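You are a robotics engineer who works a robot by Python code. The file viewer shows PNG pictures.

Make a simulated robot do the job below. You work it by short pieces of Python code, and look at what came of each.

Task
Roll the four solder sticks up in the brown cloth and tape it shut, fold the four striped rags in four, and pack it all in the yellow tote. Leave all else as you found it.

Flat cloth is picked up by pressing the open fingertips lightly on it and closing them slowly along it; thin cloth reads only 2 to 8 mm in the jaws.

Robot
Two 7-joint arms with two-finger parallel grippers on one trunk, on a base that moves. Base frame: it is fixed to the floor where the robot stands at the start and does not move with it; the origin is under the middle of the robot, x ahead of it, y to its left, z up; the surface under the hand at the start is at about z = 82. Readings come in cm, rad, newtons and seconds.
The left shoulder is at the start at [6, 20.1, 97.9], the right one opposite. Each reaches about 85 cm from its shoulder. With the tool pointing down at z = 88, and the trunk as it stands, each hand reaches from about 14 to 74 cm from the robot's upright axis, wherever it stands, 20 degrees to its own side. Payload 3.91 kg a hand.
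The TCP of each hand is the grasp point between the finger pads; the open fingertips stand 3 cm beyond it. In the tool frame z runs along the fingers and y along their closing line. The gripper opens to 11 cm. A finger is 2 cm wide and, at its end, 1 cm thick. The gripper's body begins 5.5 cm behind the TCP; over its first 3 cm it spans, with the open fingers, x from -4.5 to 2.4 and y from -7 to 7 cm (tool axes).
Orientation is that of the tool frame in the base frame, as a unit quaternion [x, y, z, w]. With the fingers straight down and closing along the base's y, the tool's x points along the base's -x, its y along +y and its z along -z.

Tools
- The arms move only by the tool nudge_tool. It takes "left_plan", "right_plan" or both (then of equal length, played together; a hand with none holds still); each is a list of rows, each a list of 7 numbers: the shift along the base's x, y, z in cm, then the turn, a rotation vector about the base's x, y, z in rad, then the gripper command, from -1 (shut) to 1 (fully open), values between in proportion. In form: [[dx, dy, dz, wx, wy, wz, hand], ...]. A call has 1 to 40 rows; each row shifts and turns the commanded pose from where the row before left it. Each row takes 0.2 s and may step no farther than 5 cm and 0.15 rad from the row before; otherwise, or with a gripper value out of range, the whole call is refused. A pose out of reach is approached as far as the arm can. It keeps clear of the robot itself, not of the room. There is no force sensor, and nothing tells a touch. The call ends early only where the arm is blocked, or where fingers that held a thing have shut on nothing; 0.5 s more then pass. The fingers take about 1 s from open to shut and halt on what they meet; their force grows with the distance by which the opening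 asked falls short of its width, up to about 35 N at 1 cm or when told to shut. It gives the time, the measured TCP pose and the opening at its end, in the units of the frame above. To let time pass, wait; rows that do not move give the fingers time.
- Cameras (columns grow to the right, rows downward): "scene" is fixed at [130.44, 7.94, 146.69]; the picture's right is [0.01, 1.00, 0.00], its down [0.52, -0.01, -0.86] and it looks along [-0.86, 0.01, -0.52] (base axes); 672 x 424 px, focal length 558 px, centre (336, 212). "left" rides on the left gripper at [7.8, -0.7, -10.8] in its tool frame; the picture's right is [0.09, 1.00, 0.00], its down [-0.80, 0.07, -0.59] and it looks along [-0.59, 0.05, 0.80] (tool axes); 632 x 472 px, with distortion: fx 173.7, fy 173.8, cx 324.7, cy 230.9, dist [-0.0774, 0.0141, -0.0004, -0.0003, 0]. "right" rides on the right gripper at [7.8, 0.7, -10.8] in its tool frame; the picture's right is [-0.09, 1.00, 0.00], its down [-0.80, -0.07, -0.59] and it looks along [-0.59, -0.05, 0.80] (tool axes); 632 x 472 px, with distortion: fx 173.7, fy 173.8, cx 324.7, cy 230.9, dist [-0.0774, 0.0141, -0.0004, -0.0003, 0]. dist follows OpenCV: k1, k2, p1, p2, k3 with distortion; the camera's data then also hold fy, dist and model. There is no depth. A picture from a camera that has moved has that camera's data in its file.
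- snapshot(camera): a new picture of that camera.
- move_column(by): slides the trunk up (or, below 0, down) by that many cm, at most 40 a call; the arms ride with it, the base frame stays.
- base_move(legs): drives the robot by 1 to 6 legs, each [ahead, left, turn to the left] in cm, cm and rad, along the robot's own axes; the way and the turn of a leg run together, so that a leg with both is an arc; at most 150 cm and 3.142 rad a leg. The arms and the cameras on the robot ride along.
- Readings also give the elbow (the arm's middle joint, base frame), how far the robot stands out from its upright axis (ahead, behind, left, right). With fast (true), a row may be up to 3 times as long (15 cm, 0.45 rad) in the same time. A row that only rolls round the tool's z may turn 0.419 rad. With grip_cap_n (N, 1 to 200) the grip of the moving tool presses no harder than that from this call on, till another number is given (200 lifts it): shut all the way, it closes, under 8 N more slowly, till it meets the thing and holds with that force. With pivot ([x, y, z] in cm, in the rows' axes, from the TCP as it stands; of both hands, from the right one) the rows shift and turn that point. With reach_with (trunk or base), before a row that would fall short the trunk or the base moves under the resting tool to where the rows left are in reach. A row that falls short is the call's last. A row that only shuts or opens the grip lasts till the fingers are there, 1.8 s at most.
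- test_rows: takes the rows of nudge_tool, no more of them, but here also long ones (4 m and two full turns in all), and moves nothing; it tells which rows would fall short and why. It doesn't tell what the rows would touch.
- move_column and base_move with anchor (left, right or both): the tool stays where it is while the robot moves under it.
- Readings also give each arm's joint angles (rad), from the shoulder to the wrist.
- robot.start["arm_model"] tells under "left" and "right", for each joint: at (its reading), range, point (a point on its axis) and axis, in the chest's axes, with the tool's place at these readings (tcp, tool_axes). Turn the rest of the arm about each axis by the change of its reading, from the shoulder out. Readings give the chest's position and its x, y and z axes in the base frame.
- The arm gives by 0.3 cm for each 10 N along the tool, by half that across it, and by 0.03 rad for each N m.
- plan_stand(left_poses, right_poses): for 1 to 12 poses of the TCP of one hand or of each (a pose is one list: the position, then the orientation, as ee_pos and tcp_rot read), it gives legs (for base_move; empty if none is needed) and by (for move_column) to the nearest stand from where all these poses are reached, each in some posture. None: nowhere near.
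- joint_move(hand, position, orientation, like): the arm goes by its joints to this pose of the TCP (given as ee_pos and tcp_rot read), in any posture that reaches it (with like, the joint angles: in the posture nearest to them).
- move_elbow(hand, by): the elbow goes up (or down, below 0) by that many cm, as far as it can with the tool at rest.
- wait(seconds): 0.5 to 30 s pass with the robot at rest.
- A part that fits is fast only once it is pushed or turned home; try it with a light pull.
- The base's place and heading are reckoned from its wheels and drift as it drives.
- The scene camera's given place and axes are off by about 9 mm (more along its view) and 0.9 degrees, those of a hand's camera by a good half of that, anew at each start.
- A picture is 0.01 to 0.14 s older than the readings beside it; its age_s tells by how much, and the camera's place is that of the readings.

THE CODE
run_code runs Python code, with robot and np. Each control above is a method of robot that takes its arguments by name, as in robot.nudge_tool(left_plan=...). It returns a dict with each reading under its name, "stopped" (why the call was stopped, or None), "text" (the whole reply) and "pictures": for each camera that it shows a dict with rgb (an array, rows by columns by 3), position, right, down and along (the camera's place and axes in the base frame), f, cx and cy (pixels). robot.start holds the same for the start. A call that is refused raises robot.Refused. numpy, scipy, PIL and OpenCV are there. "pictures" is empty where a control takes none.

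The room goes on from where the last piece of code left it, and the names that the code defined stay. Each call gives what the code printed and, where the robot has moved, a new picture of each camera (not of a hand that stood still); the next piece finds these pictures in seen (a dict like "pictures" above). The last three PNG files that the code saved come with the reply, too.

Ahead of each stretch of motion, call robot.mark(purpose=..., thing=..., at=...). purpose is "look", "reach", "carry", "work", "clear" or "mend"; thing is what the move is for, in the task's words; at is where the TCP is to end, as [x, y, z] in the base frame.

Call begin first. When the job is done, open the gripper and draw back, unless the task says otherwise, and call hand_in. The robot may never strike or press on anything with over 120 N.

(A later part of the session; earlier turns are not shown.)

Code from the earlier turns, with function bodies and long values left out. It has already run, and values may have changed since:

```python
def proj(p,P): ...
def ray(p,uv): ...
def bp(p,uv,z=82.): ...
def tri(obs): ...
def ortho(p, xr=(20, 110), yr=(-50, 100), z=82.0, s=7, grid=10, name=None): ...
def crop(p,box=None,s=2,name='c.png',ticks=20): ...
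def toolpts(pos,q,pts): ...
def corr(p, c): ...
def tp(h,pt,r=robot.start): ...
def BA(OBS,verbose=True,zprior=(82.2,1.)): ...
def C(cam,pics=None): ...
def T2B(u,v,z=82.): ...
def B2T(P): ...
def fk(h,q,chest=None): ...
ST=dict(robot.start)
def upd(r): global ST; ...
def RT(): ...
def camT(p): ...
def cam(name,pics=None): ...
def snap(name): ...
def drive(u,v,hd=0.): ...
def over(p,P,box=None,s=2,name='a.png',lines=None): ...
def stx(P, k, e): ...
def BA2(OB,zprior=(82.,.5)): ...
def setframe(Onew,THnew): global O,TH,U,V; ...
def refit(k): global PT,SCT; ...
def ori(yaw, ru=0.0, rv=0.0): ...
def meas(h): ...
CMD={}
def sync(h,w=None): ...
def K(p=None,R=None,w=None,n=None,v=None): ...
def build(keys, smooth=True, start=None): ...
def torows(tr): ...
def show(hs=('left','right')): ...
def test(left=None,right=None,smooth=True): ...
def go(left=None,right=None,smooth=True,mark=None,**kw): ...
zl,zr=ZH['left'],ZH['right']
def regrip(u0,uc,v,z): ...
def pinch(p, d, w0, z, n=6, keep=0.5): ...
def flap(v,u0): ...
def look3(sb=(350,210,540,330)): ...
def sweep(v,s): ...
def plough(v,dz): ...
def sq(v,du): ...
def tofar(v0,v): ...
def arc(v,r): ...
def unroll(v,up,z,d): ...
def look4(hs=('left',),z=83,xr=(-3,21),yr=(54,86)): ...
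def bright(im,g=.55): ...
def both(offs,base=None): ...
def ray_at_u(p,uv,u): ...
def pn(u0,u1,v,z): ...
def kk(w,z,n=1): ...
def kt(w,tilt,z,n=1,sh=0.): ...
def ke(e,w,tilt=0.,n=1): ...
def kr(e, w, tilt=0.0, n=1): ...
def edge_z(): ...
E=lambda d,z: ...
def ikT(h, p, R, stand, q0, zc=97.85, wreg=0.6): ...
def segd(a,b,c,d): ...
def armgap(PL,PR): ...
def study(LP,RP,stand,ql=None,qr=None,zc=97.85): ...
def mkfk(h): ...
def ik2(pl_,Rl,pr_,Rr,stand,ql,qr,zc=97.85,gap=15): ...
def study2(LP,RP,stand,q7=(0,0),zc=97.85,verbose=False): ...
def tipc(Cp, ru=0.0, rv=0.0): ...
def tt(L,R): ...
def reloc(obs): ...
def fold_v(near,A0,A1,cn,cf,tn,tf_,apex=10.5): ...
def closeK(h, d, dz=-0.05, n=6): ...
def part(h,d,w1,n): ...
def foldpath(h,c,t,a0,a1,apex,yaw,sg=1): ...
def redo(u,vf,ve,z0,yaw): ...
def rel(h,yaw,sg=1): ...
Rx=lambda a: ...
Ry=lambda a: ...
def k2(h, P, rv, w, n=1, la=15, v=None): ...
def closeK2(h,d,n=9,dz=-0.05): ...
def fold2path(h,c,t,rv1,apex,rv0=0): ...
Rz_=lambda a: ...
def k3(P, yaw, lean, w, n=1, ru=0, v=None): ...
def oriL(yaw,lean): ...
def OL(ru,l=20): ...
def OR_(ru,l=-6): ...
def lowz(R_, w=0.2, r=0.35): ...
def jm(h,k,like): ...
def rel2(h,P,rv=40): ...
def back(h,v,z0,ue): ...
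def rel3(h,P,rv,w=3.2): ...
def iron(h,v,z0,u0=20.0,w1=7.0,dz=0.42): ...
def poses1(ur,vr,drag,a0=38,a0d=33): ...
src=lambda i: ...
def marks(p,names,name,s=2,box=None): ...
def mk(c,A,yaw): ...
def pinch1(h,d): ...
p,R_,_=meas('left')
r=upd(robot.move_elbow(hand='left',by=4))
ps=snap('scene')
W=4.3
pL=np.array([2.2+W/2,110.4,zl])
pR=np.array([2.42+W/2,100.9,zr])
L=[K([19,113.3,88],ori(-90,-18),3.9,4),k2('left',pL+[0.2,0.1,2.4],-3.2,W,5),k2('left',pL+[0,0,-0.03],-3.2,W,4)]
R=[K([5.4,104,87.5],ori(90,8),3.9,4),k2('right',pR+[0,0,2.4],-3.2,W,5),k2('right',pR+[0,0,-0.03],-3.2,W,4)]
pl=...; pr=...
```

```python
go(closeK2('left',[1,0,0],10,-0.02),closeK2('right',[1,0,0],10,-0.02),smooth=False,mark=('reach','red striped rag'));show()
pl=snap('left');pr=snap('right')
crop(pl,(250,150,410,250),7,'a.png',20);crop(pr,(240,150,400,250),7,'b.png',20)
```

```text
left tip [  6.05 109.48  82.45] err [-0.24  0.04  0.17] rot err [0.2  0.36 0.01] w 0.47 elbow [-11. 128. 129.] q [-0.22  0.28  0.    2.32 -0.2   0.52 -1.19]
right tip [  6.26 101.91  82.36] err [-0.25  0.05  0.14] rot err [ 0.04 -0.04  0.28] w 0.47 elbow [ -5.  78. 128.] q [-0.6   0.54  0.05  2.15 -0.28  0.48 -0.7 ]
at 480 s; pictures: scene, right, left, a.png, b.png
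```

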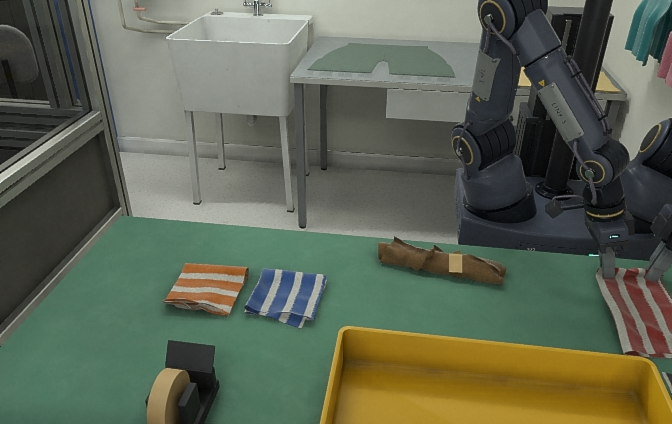

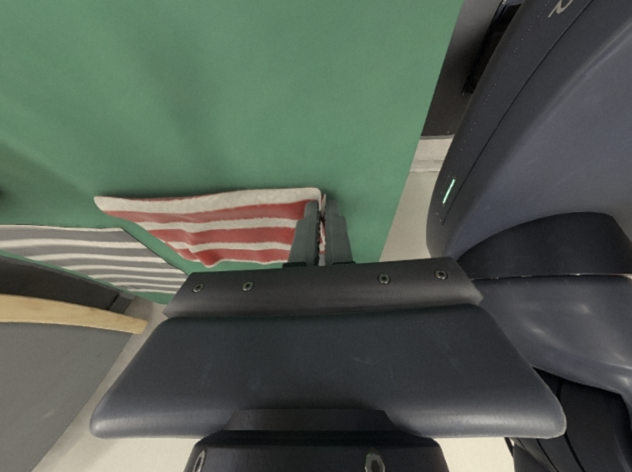

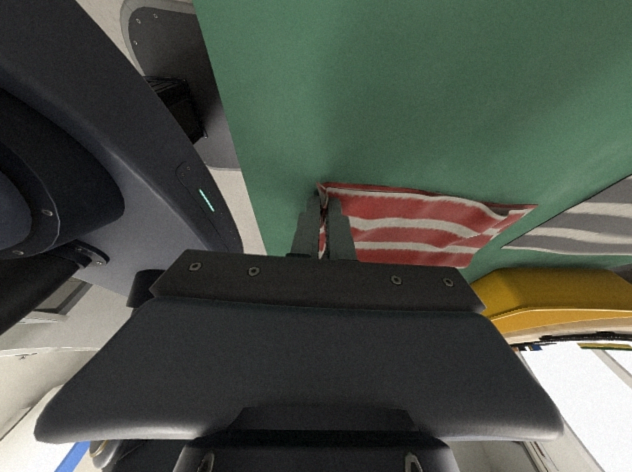

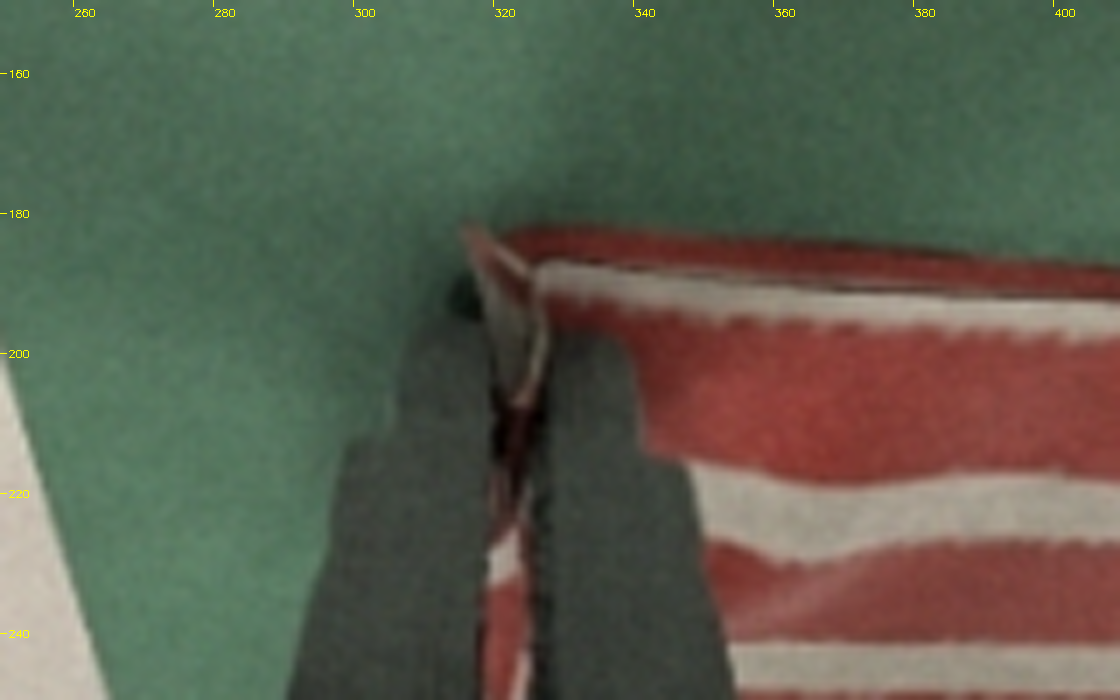

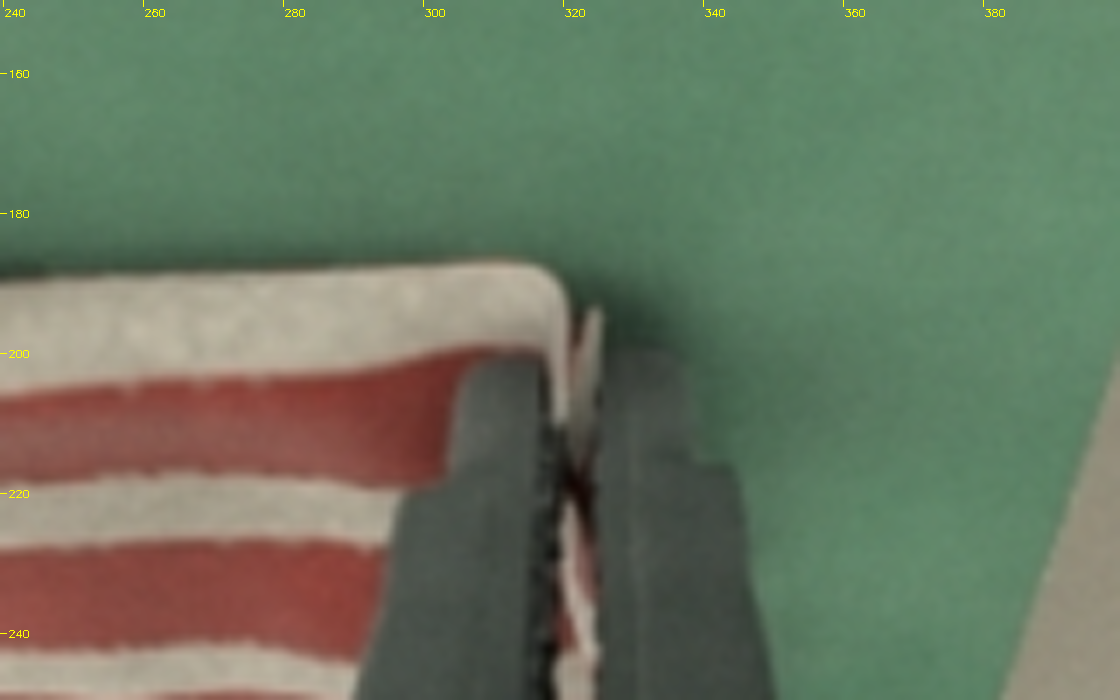

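```python
tL=[23.0,109.75,zl+1.5];tR=[23.1,100.25,zr+1.6]
L=fold2path('left',[6.3,110.4,zl],tL,38,7.8,-3)
R=fold2path('right',[6.5,100.9,zr],tR,38,7.7,-3)
L2=rel3('left',tL,38);R2=rel3('right',tR,38)
if test(L+L2,R+R2):
    go(L,R,mark=('work','red striped rag'));show();print(ST['stands out'])
    pl=snap('left');pr=snap('right');ps=snap('scene')
    crop(pl,(180,120,440,280),5,'a.png',20);crop(pr,(200,120,460,280),5,'b.png',20);crop(ps,(540,230,672,380),6,'c.png',20)
```

```text
27 rows: every row is in reach
left tip [ 23.21 108.85  83.7 ] err [ 0.05  0.06 -0.03] rot err [ 0.01  0.02 -0.06] w 0.38 elbow [  9. 122. 115.] q [-0.1   1.05 -0.01  1.    0.04  1.72 -1.29]
right tip [ 23.26 101.25  83.66] err [ 0.    0.03 -0.1 ] rot err [ 0.09 -0.14  0.23] w 0.38 elbow [ 11.  81. 112.] q [-0.24  1.2   0.13  0.85  0.05  1.7  -1.05]
[69.0, 29.0, 30.0, 29.0]
at 484 s; pictures: scene, right, left, a.png, b.png, c.png
```

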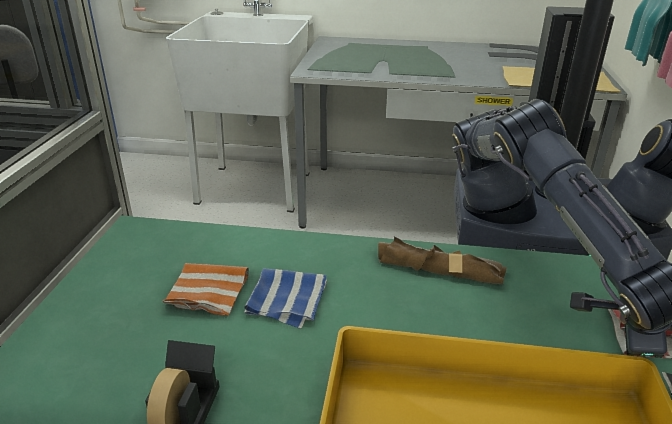

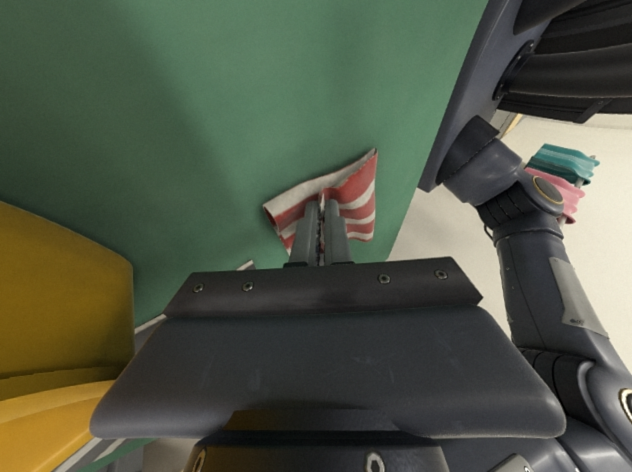

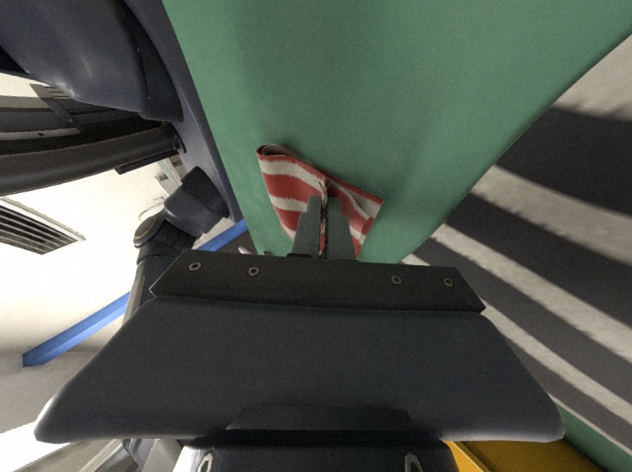

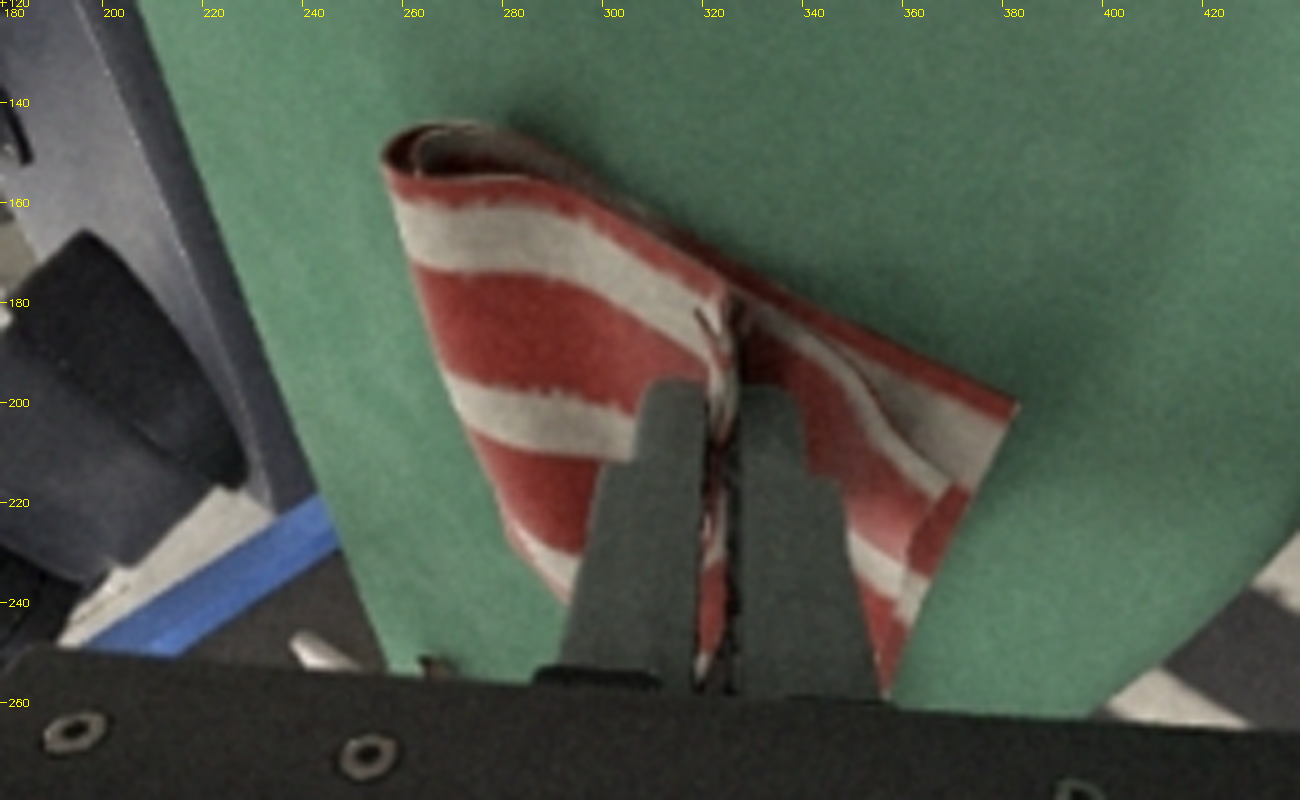

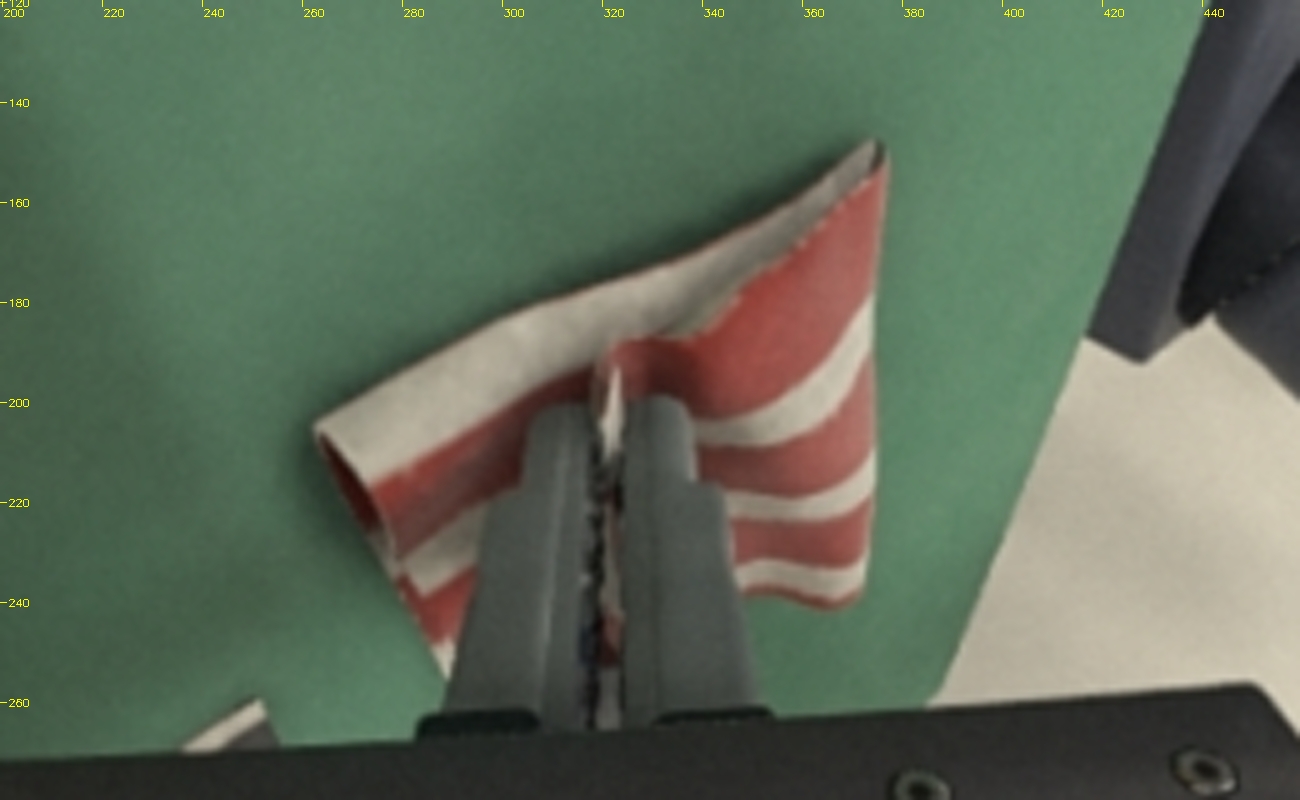

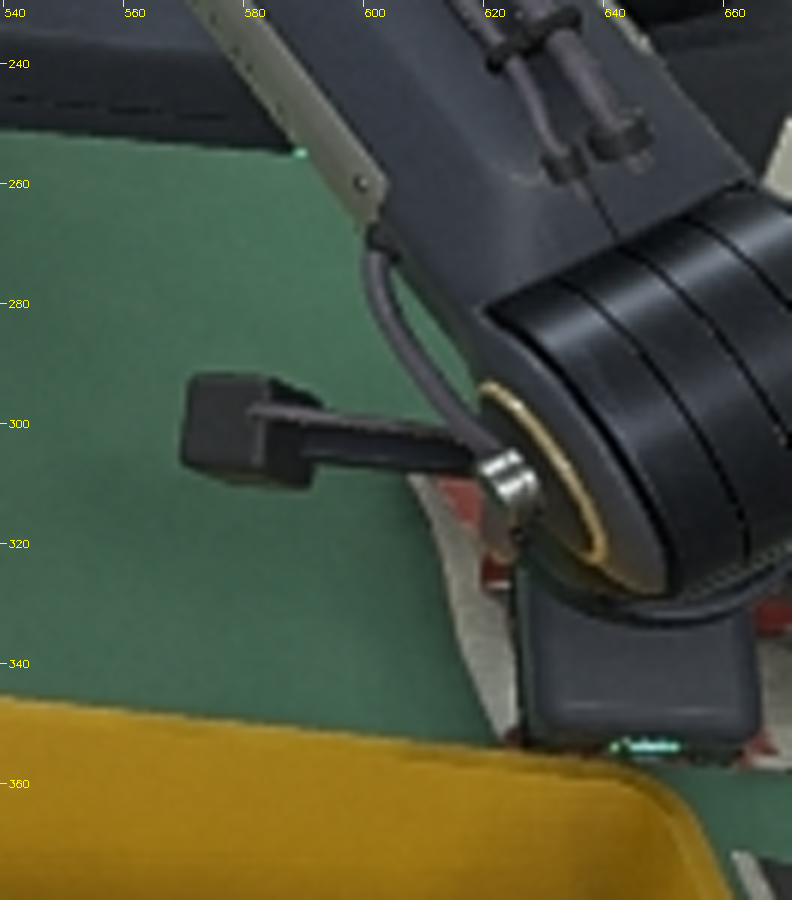

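```python
def rel4(h,P,rv,w=3.4):
    P=np.array(P,float);a=np.radians(rv);d=np.array([-np.cos(a),0,np.sin(a)])
    return [k2(h,P+d*(w/2-0.15),rv,w,4),k2(h,P+d*(w/2-0.15)+[2.2,0,0.9],rv-10,w+0.4,2),k2(h,P+[1.8,0,5.0],6,w+0.4,3,13)]
L2=rel4('left',tL,38);R2=rel4('right',tR,38)
ps0=ps
if test(L2,R2):
    go(L2,R2,mark=('clear','red striped rag'));show()
    pl=snap('left');pr=snap('right');ps=snap('scene')
    crop(pl,(180,100,440,280),5,'a.png',20);crop(pr,(200,100,460,280),5,'b.png',20);crop(ps,(540,230,672,380),6,'c.png',20)
```

```text
9 rows: every row is in reach
left tip [ 24.86 108.89  88.79] err [0.04 0.12 0.04] rot err [-0.13  0.13  0.18] w 3.8 elbow [  0. 124. 124.] q [-0.2   0.65 -0.01  1.43 -0.09  1.18 -1.31]
right tip [ 24.93 101.24  88.65] err [ 0.01  0.02 -0.13] rot err [ 0.21 -0.24 -0.12] w 3.78 elbow [  3.  79. 123.] q [-0.37  0.81  0.09  1.3  -0.14  1.16 -1.04]
at 486 s; pictures: scene, right, left, a.png, b.png, c.png
```

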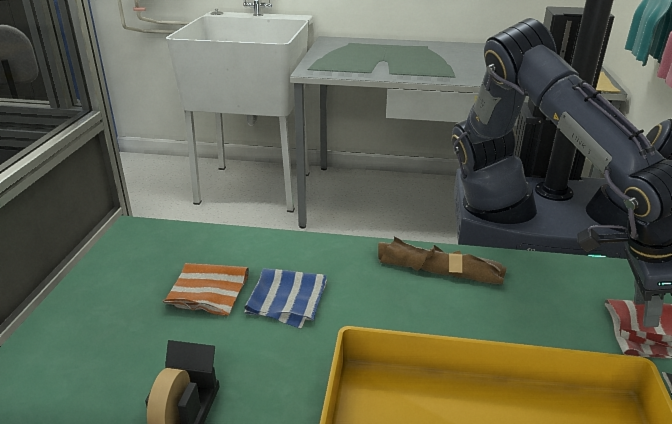

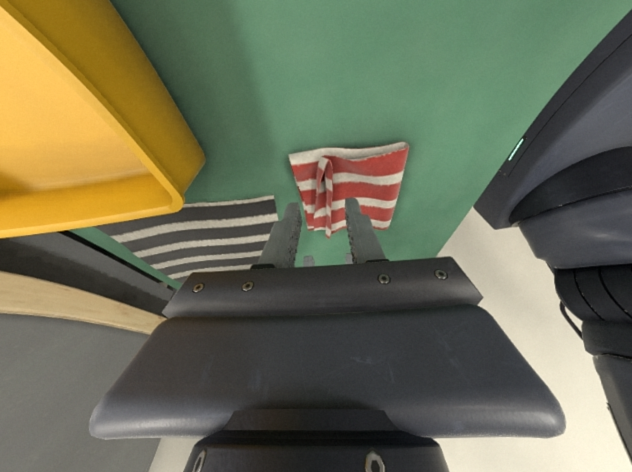

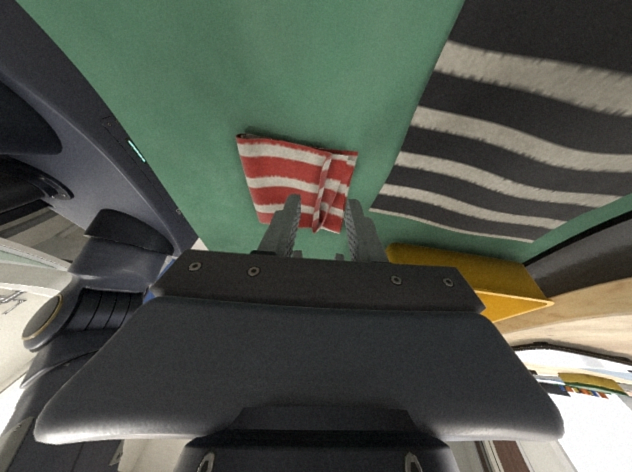

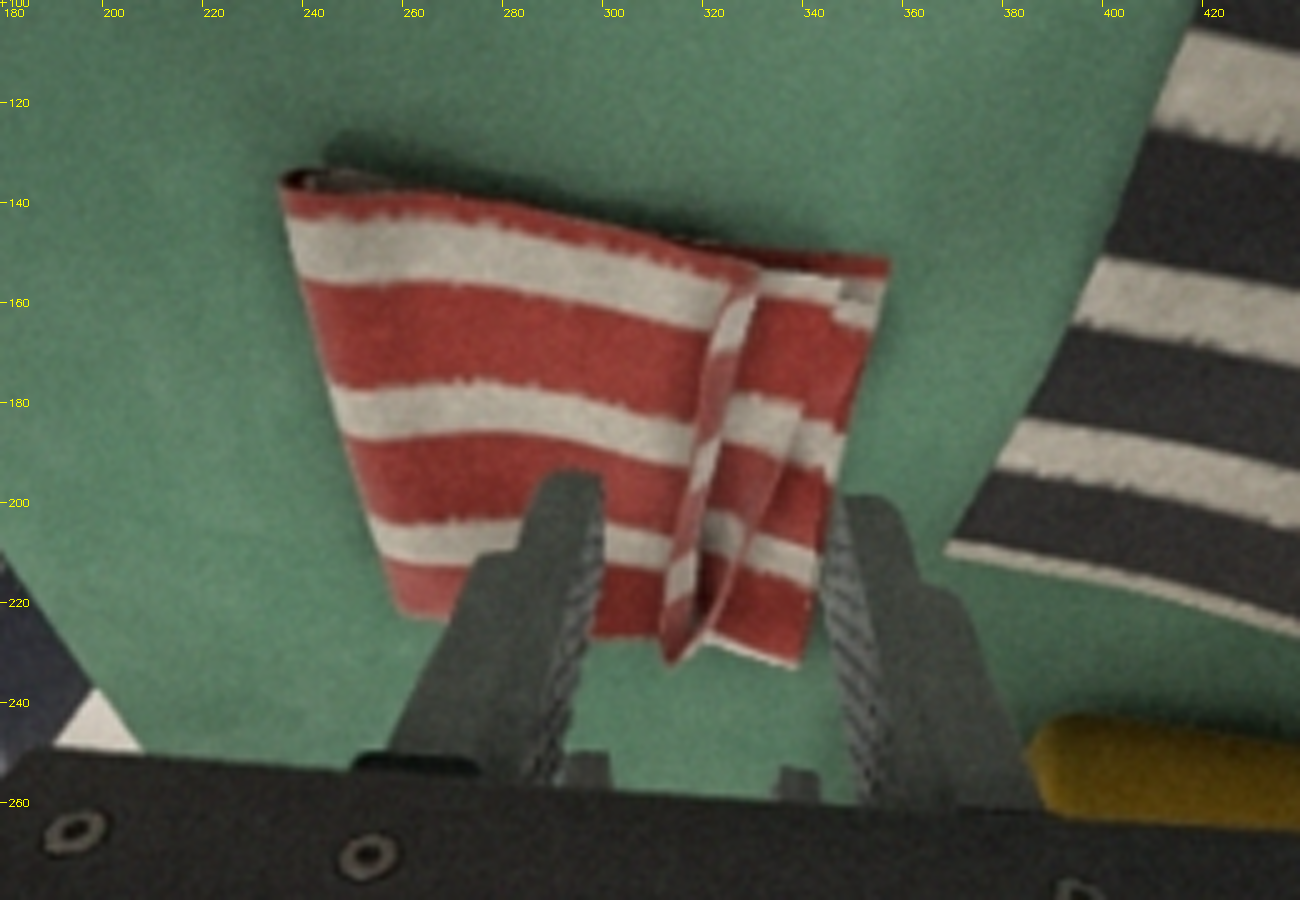

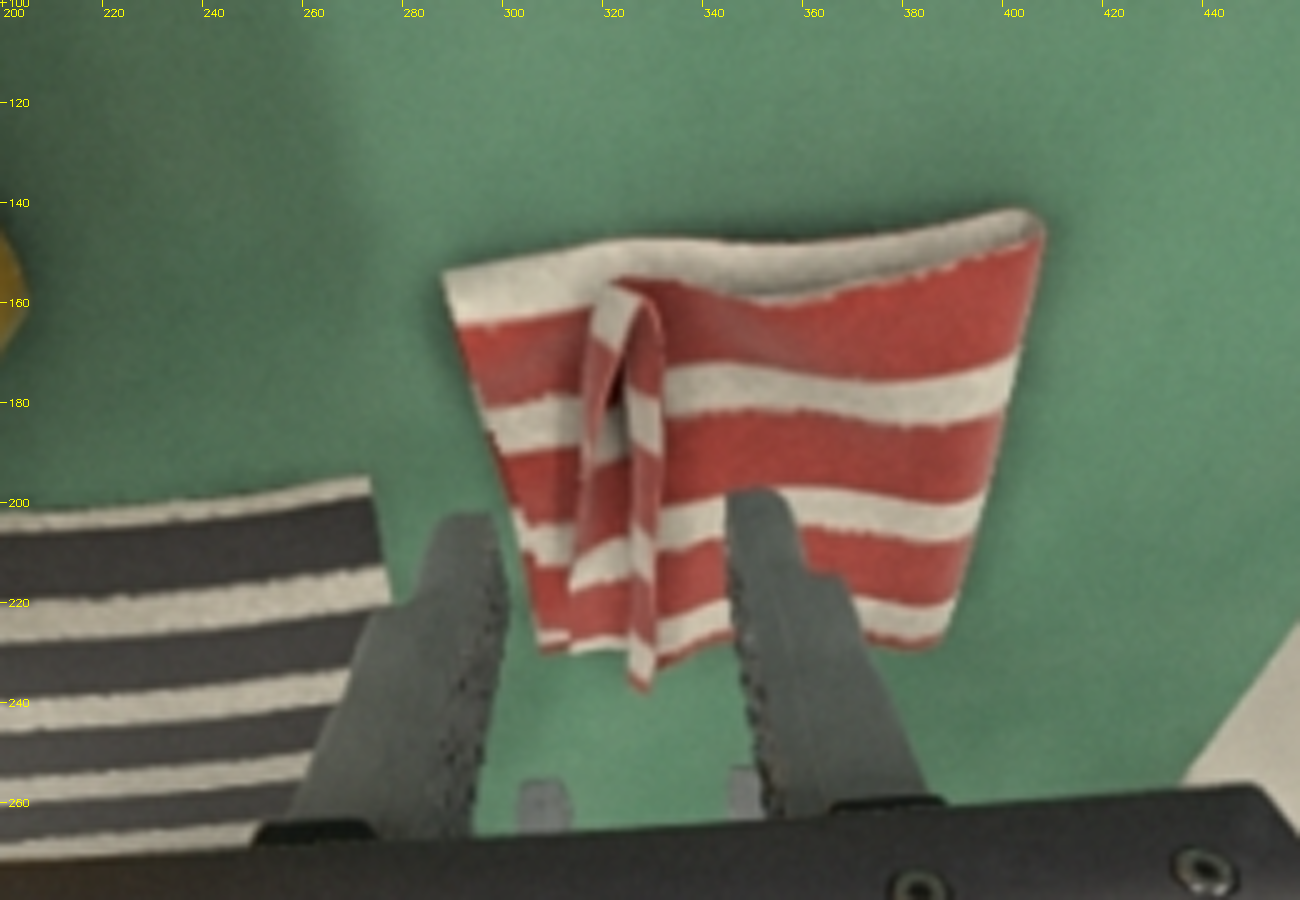

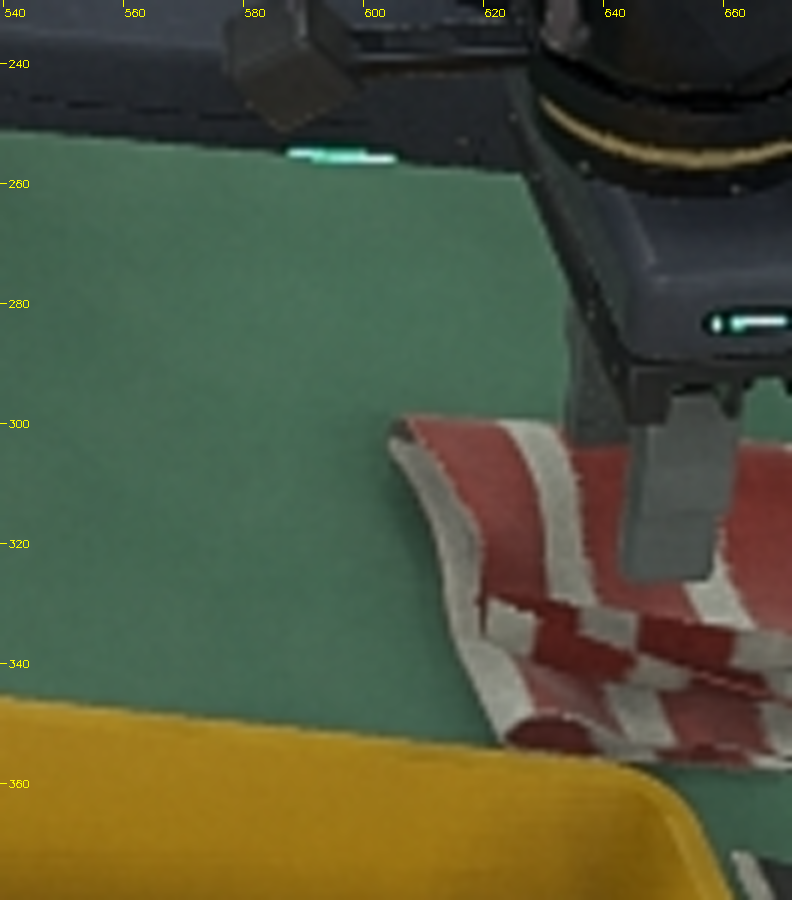

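```python
crop(pl,(290,140,370,240),11,'a.png',10);crop(pr,(280,140,360,245),11,'b.png',10)
ortho(pr,(12,32),(95,114),82.4,45,1,'c.png')
print(tri([(pl,(329.5,153.5)),(pr,(327.5,237.5))]),tri([(pl,(313,232)),(pr,(322,157))]))
```

```text
(array([ 24.63, 111.38,  83.75]), [array([-0.3, -0. ]), array([-0.2,  0. ])]) (array([23.83, 99.02, 83.43]), [array([2.1, 0.3]), array([ 3.2, -0.2])])
at 486 s; pictures: a.png, b.png, c.png
```

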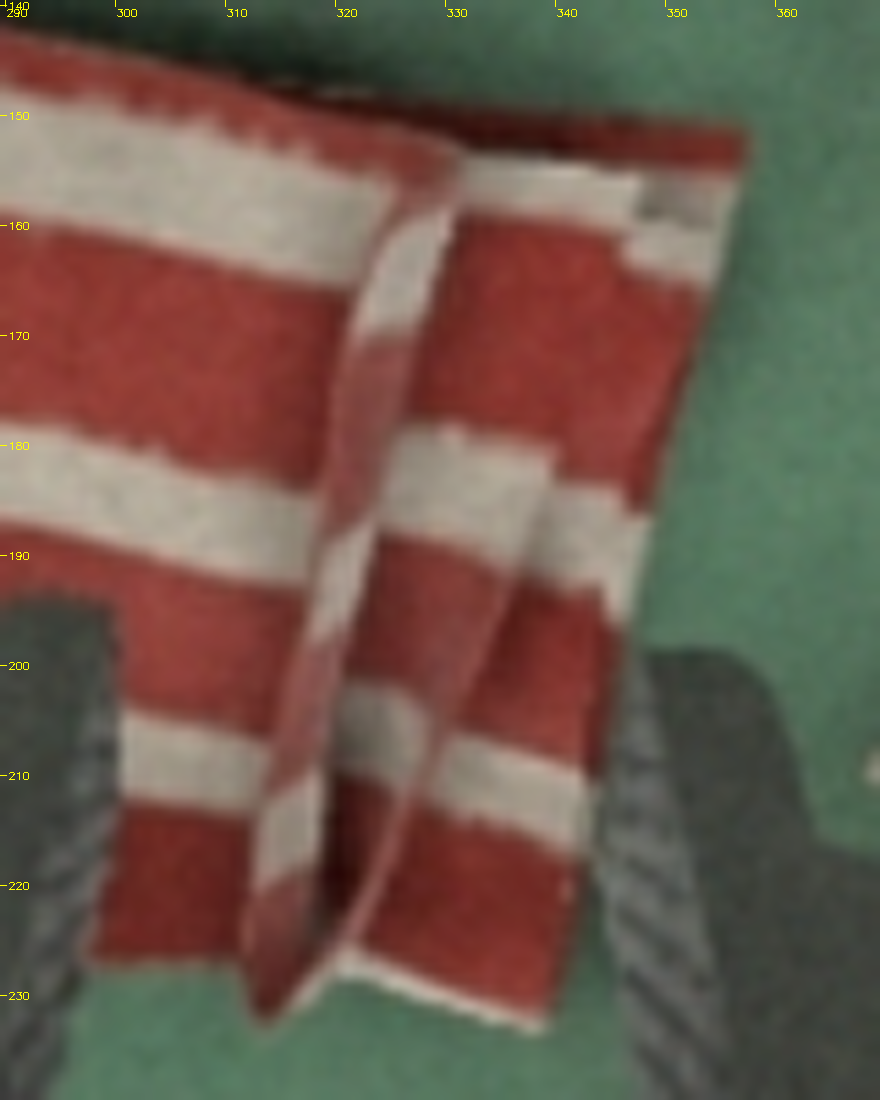

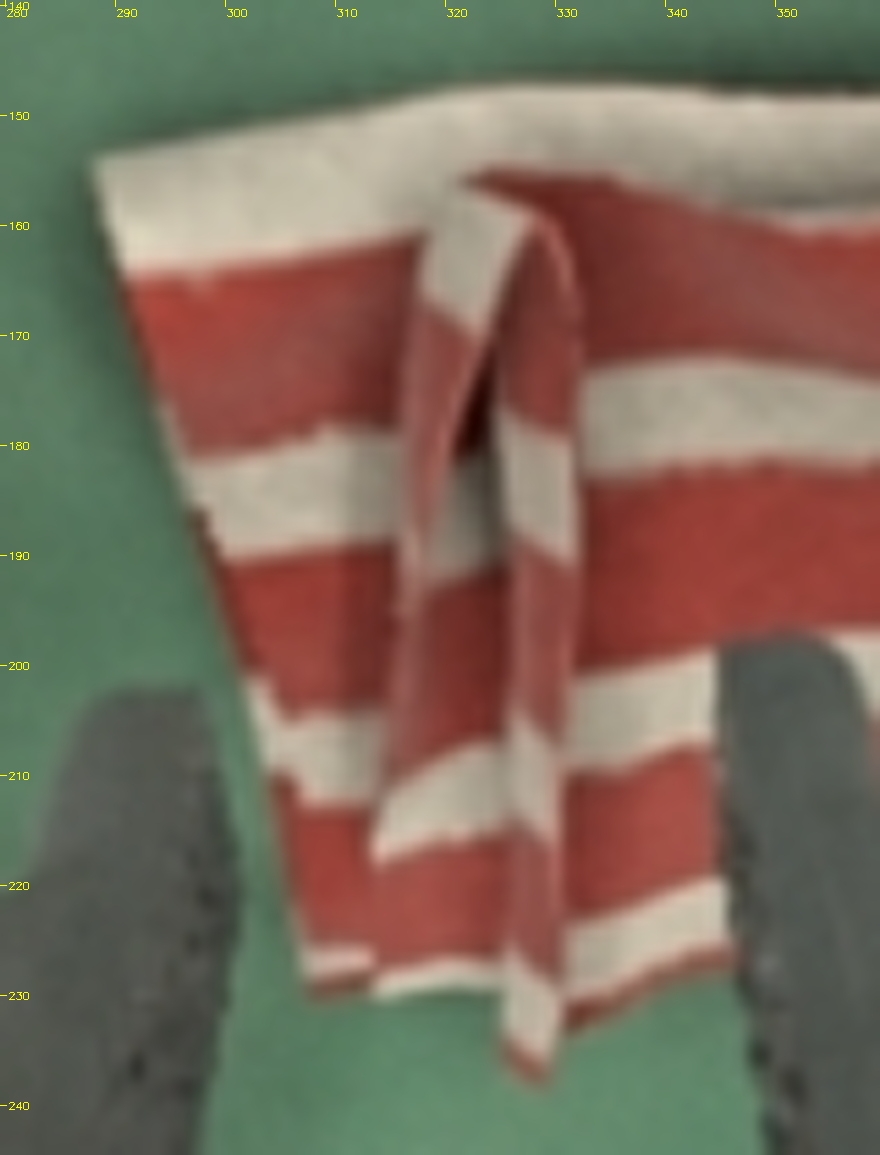

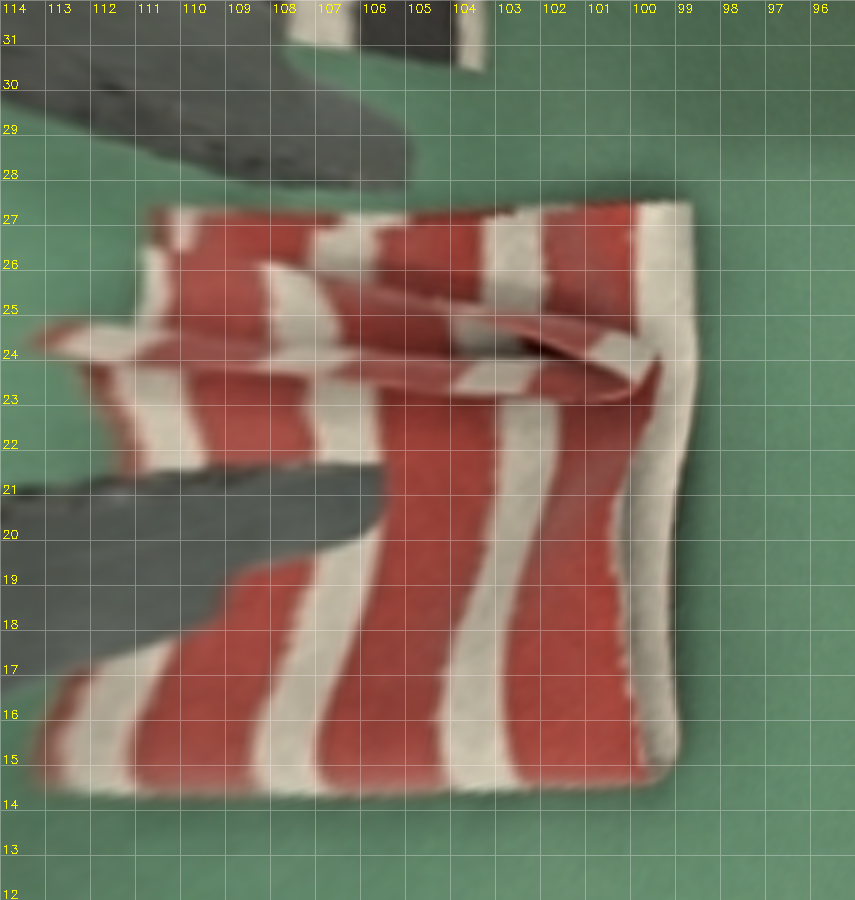

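```python
L=iron('left',110.2,zl,19.8,6.8,0.45);R=iron('right',100.4,zr,19.8,6.8,0.5)
if test(L,R,False):
    go(L[:2],R[:2],smooth=True,mark=('work','red striped rag'))
    go(L[2:3],R[2:3],smooth=False);show()
    pl=snap('left');pr=snap('right');ps=snap('scene')
    crop(pl,(200,130,440,280),5,'a.png',20);crop(pr,(200,130,440,280),5,'b.png',20);crop(ps,(560,250,672,380),6,'c.png',20)
```

```text
17 rows: every row is in reach
left tip [ 23.13 109.29  82.66] err [-0.07  0.08  0.01] rot err [-0.19  0.34 -0.11] w 6.77 elbow [  0. 124. 125.] q [-0.23  0.66 -0.07  1.66 -0.17  0.87 -1.29]
right tip [ 23.18 101.45  82.59] err [-0.02  0.06 -0.05] rot err [0.08 0.05 0.09] w 6.75 elbow [  3.  80. 123.] q [-0.42  0.83  0.04  1.51 -0.24  0.89 -0.96]
at 491 s; pictures: scene, right, left, a.png, b.png, c.png
```

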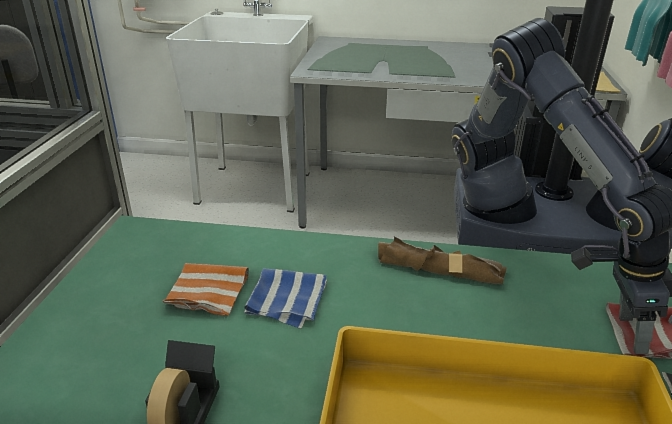

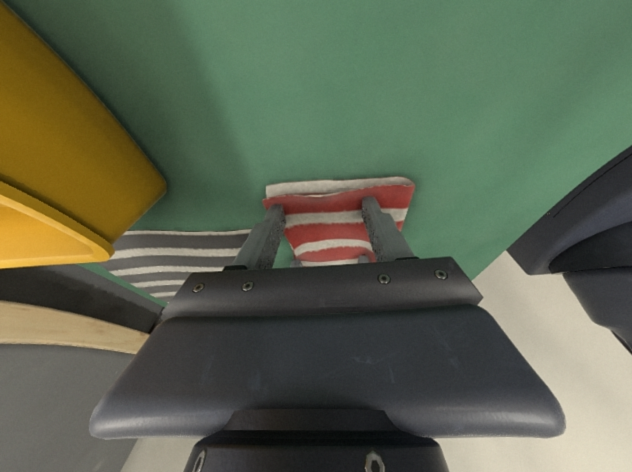

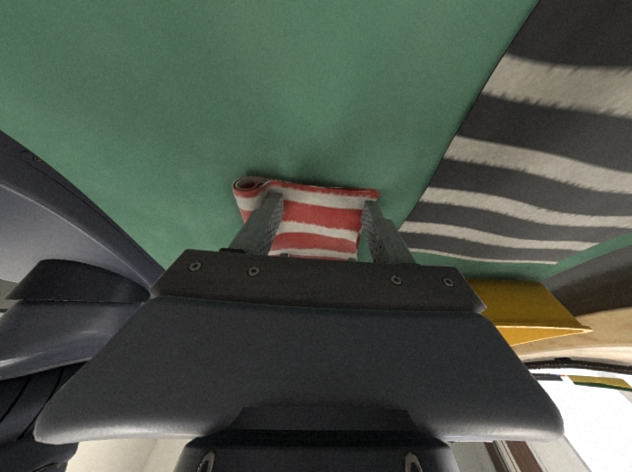

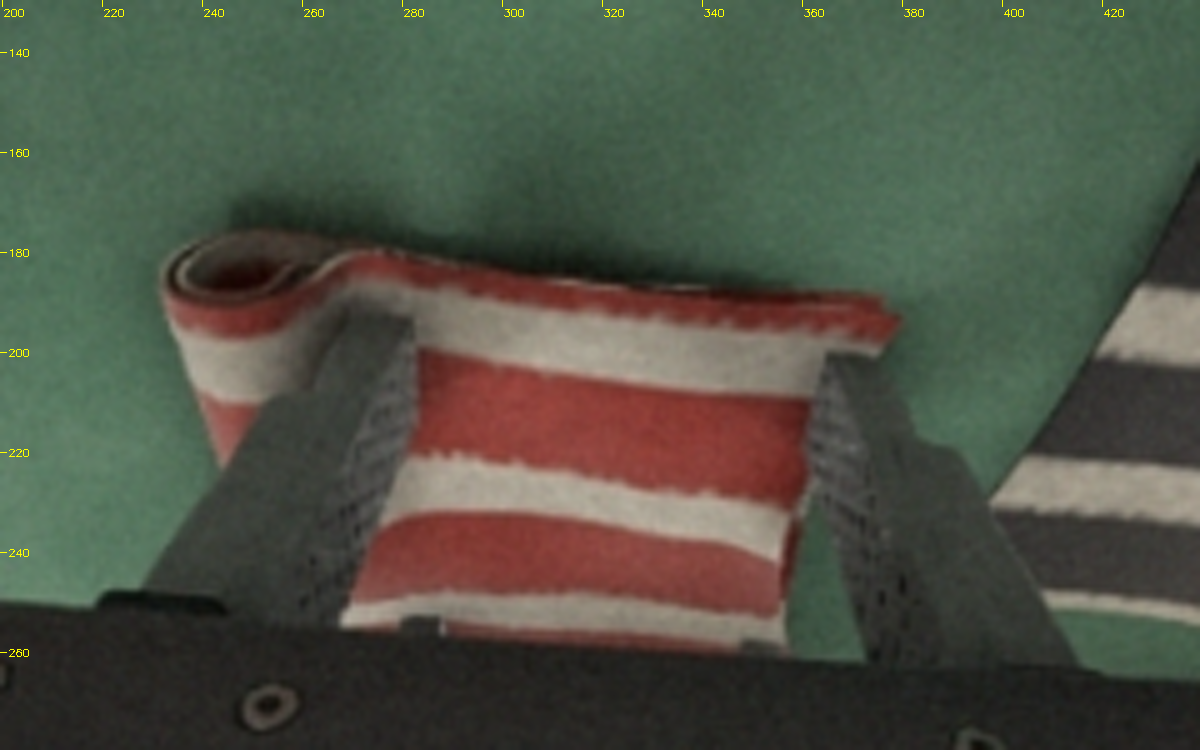

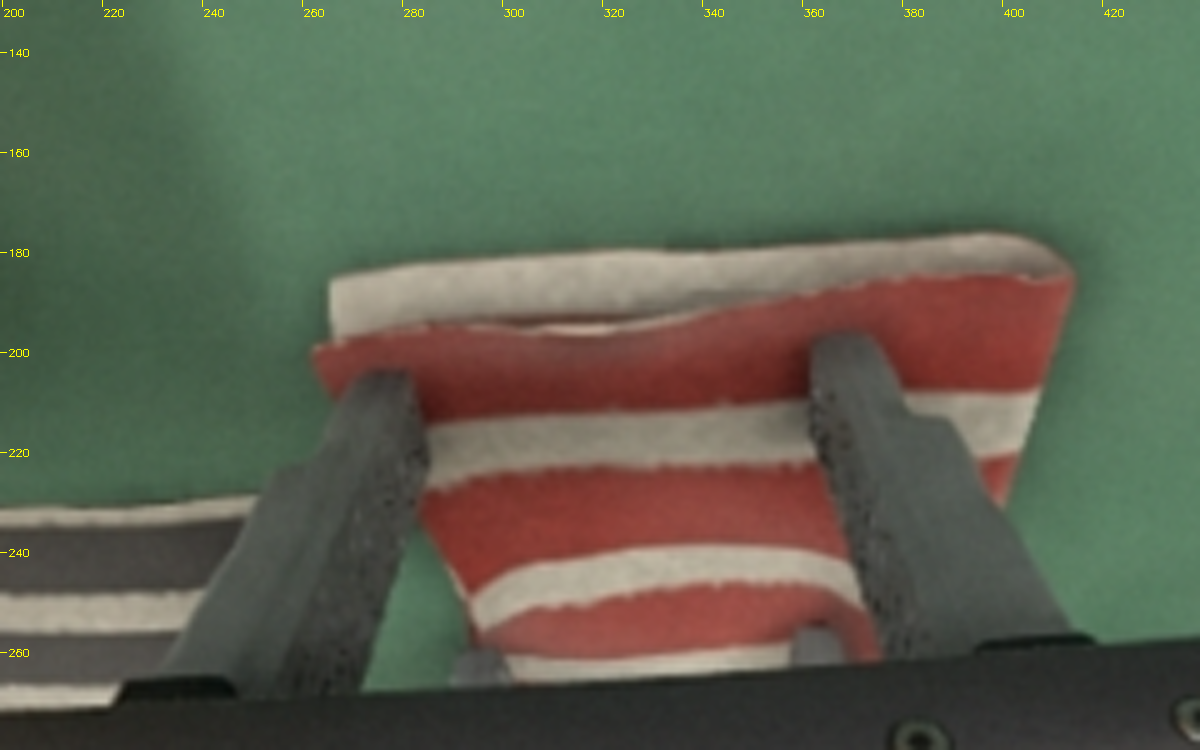

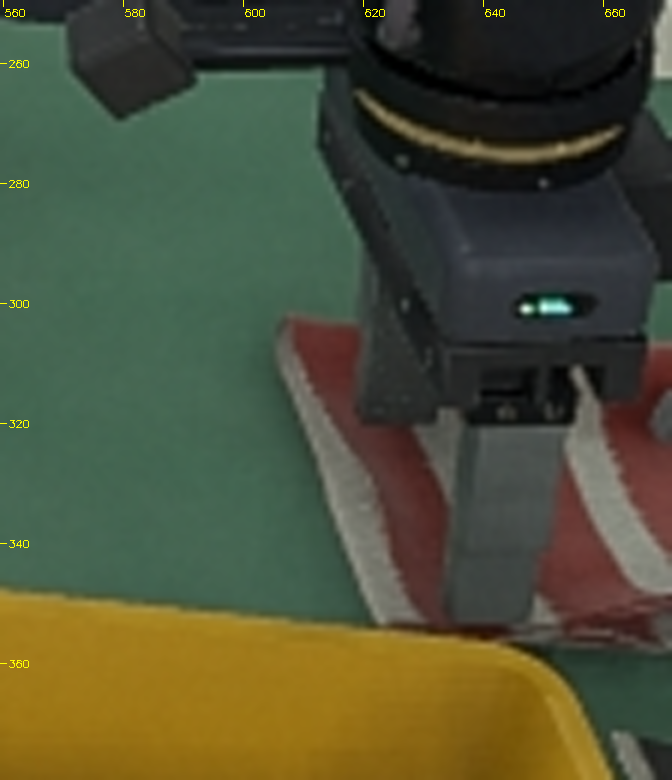

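```python
print(bp(pl,(232,186),82.7),bp(pr,(414,184.5),82.7))
def kc(h,p,rv,w,n=1,ru=0.,v=None):
    # hand closing along u, tip centre p, pitched by rv, leaning by ru
    return K(np.array(p,float),Ry(rv)@ori(-90 if h=='left' else 90,ru),w,n,v)
WS=3.2
pl0=CMD['left'][0];pr0=CMD['right'][0]
L=[K(pl0+[0,0.3,2.6],None,6.6,2),kc('left',[28,118,87.5],0,4.8,4,-2),kc('left',[33.6,125.3,86.5],0,3.5,3,12)]
R=[K(pr0+[0,0,2.6],None,6.6,2),kc('right',[18.8,103.6,86.3],-2,4.2,4,4),kc('right',[16.5,105.1,85.5],-4.4,WS,3,0)]
if test(L,R):
    go(L,R,mark=('reach','red striped rag','right'));show();print(ST['stands out'])
    pl=snap('left');pr=snap('right');ps=snap('scene')
    ortho(pr,(10,34),(94,116),82.6,36,1,'a.png');ortho(pl,(10,44),(96,134),82.0,26,2,'b.png')
```

```text
[ 15.7  110.76  82.7 ] [15.73 99.44 82.7 ]
9 rows: every row is in reach
left tip [ 33.59 125.42  86.49] err [-0.01  0.12 -0.01] rot err [-0.36 -0.08 -0.01] w 3.47 elbow [  4. 123. 121.] q [-0.17  0.81 -0.22  1.16 -0.42  1.22 -1.41]
right tip [ 16.52 105.14  85.43] err [ 0.02  0.04 -0.07] rot err [ 0.17 -0.3  -0.05] w 3.17 elbow [ -2.  85. 126.] q [-0.74  0.77 -0.06  1.63 -0.35  0.93 -0.65]
[65.0, 29.0, 34.0, 30.0]
at 493 s; pictures: scene, right, left, a.png, b.png
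```

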